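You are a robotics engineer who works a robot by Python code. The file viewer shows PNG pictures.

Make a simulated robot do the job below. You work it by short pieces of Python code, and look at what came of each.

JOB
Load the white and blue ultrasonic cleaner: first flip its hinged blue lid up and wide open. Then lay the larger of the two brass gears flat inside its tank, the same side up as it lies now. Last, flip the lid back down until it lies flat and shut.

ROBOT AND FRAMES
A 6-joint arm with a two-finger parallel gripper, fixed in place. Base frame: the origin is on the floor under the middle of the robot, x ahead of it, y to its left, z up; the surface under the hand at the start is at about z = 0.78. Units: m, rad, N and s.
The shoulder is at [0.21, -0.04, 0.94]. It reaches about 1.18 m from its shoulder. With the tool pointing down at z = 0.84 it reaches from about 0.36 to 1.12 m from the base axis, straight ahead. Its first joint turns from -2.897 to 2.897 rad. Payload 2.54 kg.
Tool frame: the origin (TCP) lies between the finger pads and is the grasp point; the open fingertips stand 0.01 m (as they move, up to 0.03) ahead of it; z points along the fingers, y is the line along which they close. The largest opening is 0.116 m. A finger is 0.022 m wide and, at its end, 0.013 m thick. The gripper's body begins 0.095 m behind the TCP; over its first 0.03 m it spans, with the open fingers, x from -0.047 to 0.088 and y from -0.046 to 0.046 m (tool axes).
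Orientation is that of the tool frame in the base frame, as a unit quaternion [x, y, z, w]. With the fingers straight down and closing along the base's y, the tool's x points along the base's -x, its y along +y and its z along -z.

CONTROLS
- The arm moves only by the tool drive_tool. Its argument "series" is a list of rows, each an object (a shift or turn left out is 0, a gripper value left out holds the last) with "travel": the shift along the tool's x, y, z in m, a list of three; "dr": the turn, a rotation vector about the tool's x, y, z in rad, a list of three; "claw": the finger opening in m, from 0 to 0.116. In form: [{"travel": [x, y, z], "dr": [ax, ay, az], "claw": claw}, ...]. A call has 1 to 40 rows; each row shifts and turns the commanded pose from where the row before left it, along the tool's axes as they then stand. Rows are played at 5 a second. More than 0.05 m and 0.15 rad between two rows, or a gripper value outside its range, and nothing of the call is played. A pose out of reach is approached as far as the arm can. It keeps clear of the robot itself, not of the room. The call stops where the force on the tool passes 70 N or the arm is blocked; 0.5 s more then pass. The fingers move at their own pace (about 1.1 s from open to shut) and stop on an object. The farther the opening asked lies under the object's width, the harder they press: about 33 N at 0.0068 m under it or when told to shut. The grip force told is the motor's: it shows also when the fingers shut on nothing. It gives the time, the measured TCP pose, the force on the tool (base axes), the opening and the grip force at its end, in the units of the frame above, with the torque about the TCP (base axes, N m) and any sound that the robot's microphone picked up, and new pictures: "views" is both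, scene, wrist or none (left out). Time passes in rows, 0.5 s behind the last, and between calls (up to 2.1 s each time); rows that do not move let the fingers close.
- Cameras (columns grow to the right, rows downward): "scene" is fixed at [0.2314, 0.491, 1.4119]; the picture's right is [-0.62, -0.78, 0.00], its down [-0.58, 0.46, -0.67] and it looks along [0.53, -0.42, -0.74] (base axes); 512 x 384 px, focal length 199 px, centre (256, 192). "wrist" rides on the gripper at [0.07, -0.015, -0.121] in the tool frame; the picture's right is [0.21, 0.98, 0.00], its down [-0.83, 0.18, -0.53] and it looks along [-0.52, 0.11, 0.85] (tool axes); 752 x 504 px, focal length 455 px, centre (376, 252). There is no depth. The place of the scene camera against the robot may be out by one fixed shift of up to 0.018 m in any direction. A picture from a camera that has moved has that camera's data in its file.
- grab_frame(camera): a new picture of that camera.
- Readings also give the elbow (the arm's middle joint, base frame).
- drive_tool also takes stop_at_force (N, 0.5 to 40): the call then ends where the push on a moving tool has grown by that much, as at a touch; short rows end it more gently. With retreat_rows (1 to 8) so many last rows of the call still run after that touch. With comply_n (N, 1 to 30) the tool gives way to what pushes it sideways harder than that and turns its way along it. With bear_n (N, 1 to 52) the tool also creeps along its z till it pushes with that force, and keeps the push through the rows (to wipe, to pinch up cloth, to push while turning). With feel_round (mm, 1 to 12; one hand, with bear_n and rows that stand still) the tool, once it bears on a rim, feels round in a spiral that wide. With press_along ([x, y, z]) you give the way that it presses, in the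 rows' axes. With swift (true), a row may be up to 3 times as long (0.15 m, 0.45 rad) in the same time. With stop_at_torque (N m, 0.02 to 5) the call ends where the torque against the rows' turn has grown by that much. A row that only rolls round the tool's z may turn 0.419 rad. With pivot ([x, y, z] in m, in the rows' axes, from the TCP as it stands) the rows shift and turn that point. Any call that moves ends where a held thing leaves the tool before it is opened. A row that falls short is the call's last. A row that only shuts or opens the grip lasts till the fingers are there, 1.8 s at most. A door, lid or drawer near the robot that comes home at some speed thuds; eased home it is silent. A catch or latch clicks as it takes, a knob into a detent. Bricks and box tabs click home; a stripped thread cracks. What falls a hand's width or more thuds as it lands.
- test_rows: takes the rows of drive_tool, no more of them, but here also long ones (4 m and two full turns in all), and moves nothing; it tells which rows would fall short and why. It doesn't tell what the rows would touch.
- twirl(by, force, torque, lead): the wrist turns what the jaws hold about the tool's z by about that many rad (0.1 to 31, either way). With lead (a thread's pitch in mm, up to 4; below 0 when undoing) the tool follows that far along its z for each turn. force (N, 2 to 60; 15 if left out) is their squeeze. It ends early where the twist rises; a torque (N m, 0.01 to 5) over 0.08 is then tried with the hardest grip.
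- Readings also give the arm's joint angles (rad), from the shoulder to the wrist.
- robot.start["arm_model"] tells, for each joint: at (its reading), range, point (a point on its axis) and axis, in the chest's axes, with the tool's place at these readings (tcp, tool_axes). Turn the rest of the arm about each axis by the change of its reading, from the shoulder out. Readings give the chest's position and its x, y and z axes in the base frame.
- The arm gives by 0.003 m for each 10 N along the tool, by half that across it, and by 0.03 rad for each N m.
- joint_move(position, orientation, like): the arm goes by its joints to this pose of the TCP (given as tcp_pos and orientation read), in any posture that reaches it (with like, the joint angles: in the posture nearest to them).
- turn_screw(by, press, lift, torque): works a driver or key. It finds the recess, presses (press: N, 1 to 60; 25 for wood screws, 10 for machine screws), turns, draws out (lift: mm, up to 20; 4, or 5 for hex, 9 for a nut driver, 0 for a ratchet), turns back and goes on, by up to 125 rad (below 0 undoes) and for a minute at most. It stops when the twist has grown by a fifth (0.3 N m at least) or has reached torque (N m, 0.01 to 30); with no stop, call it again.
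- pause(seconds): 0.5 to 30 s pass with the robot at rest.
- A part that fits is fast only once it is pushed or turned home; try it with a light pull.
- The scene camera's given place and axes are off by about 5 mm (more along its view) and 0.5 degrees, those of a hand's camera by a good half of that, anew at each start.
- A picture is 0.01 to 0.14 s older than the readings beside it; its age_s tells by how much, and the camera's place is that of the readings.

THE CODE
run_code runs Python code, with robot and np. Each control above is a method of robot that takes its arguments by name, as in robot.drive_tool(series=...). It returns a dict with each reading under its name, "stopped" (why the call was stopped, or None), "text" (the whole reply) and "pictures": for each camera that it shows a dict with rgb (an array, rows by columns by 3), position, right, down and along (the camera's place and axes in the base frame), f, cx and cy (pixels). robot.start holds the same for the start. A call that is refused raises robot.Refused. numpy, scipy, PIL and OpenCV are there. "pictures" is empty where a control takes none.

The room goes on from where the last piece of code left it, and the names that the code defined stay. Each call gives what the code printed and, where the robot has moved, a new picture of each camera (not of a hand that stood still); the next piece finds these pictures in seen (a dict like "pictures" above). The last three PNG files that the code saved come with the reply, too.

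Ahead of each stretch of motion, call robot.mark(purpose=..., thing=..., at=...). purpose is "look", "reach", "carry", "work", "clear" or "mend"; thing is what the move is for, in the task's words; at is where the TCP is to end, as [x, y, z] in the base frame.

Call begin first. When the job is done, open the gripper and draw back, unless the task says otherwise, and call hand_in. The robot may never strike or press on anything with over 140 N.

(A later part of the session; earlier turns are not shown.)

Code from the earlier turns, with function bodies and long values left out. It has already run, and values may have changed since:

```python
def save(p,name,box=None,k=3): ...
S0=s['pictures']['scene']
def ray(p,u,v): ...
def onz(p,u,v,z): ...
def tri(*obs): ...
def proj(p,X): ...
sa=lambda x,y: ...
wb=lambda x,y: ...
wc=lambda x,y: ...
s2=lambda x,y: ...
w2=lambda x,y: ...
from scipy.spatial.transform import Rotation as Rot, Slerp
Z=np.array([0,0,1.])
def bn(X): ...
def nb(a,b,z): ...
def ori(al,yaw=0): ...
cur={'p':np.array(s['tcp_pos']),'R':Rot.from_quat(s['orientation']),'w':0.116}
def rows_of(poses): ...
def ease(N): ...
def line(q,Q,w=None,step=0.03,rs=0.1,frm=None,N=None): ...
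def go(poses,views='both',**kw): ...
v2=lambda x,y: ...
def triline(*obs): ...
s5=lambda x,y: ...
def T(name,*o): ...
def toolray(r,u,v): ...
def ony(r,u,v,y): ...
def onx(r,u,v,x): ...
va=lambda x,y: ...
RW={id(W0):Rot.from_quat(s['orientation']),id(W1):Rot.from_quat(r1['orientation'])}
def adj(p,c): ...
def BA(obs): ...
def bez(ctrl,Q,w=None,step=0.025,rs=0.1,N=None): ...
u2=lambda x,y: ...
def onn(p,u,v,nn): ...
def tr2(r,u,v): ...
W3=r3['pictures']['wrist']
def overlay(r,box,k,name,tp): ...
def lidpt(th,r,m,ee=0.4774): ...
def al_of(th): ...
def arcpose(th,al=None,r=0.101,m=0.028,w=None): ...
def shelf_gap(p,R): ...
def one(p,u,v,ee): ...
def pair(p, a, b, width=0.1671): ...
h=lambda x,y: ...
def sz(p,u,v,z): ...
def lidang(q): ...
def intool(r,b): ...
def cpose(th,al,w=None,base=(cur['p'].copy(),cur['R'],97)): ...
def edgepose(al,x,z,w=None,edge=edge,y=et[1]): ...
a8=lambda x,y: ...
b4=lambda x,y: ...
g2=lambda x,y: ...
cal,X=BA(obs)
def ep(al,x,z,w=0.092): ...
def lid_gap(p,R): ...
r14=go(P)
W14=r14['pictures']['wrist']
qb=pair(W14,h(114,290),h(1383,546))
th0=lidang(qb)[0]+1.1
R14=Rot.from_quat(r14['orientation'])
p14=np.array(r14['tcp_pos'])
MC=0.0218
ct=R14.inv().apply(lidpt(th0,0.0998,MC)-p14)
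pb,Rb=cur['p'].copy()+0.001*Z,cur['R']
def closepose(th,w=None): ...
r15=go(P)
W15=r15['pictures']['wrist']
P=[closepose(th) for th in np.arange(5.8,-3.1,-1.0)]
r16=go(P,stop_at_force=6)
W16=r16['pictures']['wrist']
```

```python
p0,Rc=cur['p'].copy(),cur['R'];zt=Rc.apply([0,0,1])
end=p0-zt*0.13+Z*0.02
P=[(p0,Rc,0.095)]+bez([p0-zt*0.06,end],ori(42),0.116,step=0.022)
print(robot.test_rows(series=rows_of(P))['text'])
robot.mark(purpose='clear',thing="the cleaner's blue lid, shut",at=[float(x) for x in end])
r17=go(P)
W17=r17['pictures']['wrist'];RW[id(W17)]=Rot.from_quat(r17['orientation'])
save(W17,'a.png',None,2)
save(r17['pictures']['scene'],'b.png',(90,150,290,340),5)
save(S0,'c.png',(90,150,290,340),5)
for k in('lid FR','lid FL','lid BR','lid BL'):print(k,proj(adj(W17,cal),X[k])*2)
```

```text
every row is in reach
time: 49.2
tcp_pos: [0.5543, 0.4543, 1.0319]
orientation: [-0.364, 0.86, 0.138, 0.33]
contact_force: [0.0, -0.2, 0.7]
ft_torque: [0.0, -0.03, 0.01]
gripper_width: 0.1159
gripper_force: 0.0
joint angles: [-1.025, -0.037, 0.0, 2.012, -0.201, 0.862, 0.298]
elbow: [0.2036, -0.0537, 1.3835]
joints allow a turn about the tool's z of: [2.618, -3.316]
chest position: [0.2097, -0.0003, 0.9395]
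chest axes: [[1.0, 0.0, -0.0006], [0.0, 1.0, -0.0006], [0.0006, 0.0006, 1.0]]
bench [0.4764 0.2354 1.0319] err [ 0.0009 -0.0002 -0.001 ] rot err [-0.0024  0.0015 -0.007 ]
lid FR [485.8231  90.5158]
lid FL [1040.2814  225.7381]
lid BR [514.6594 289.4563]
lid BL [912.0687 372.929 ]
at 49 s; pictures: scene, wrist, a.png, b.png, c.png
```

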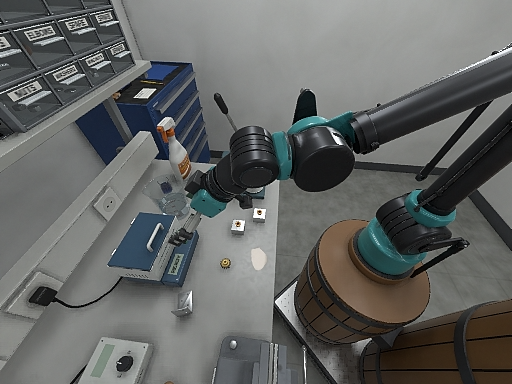

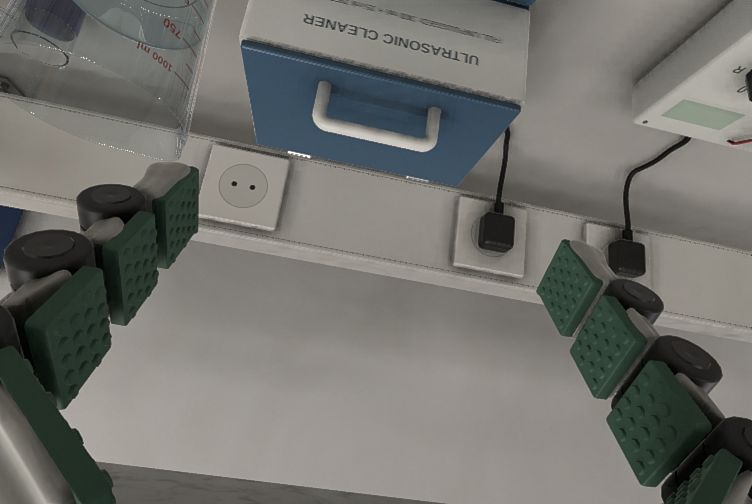

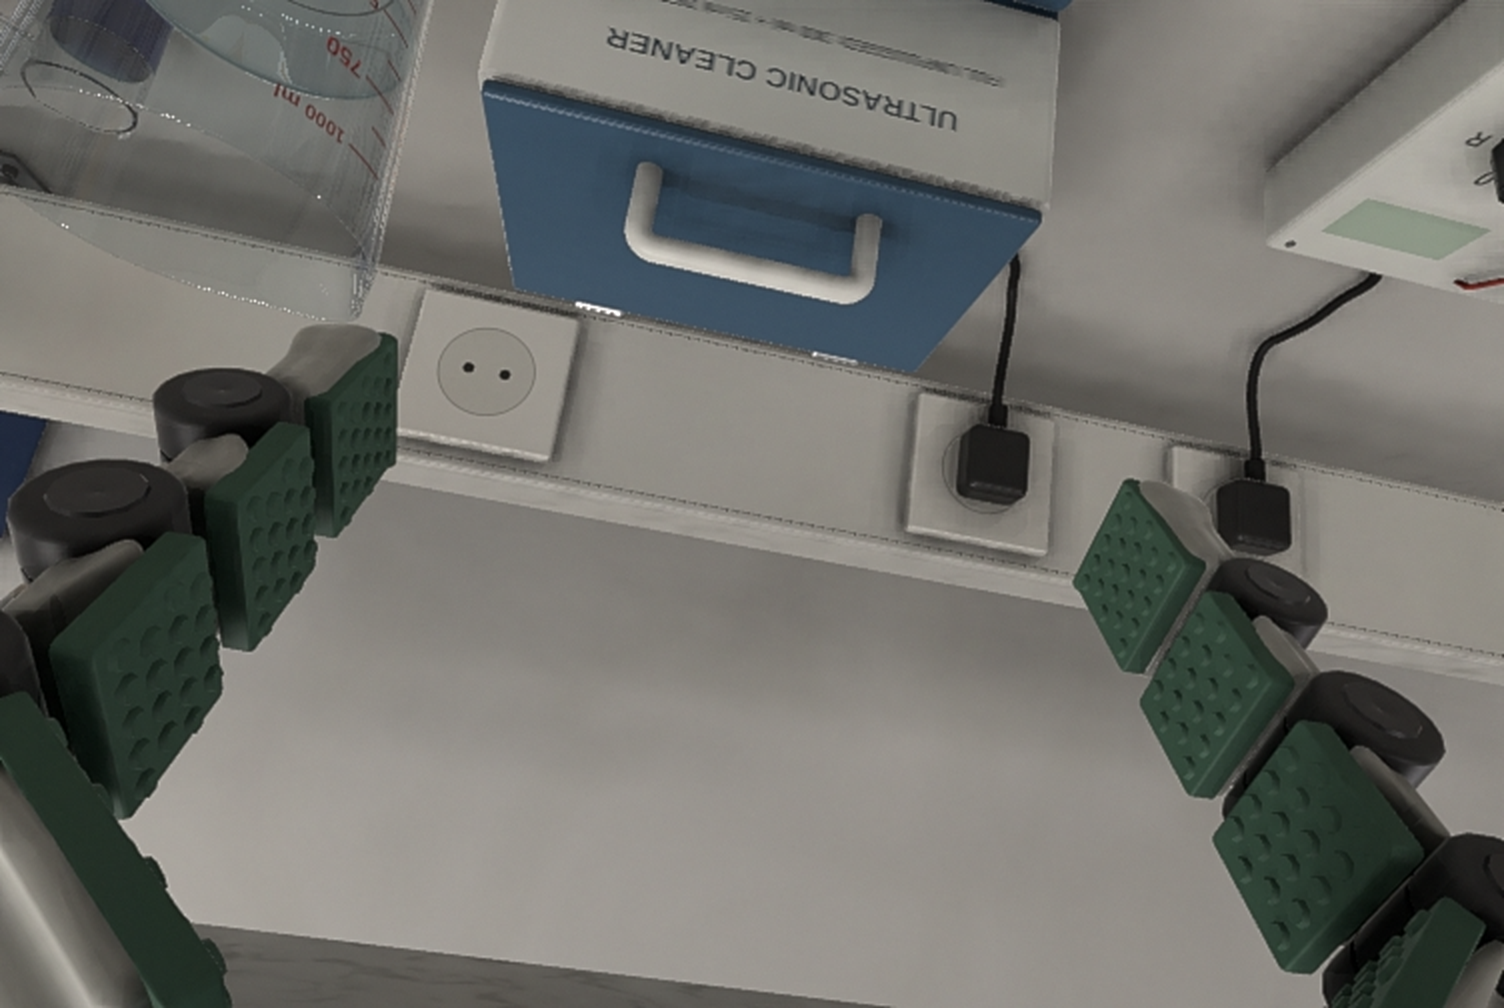

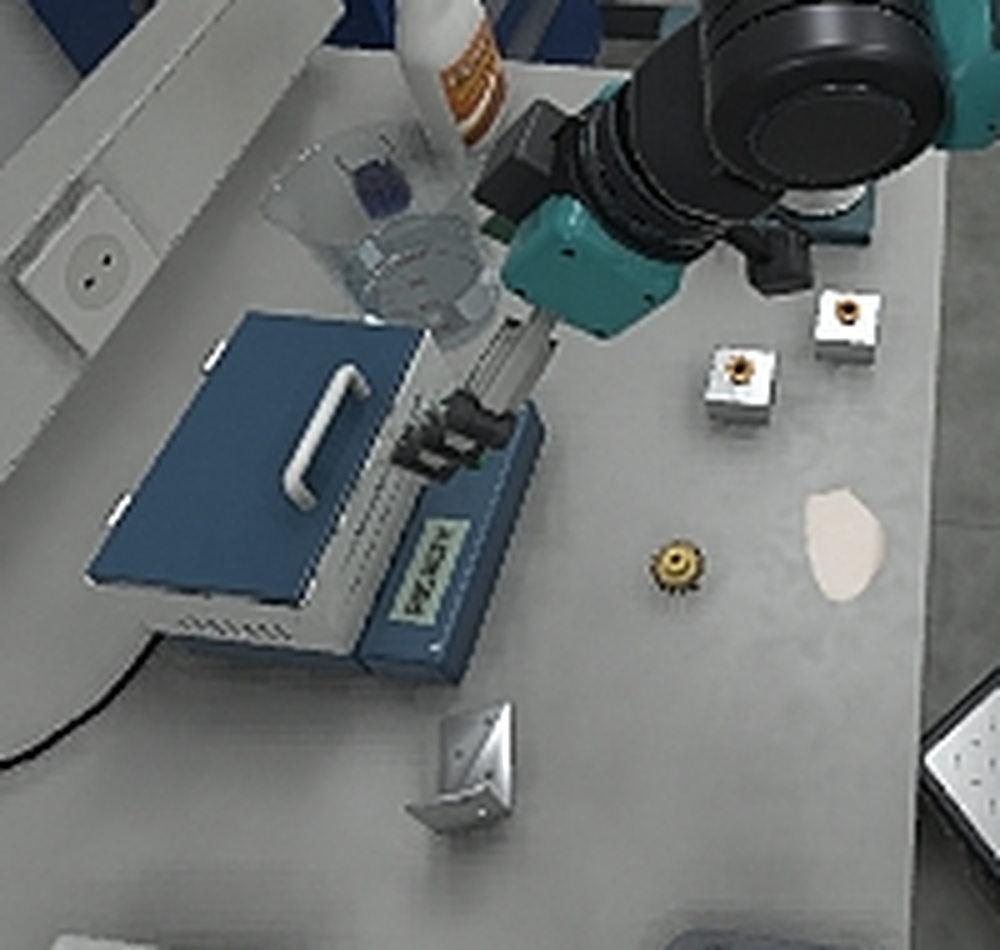

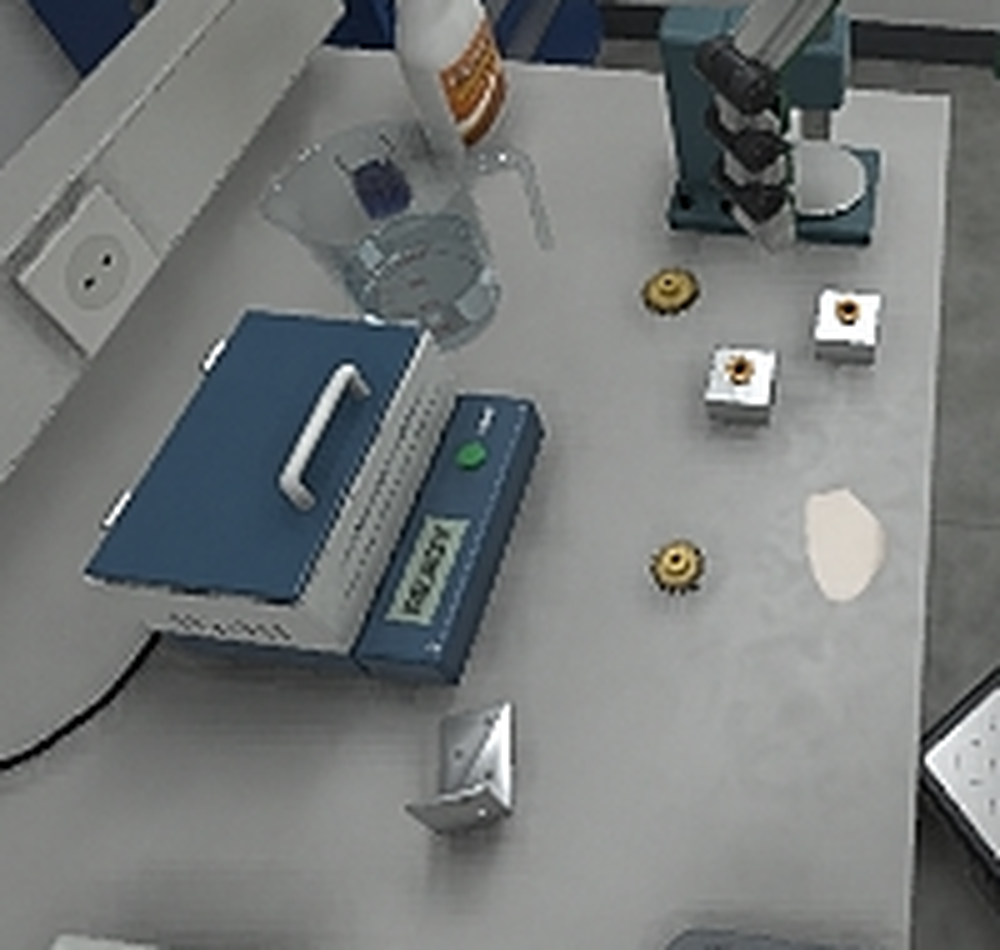

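Request:
hand_in()

```text
Handed in.
```

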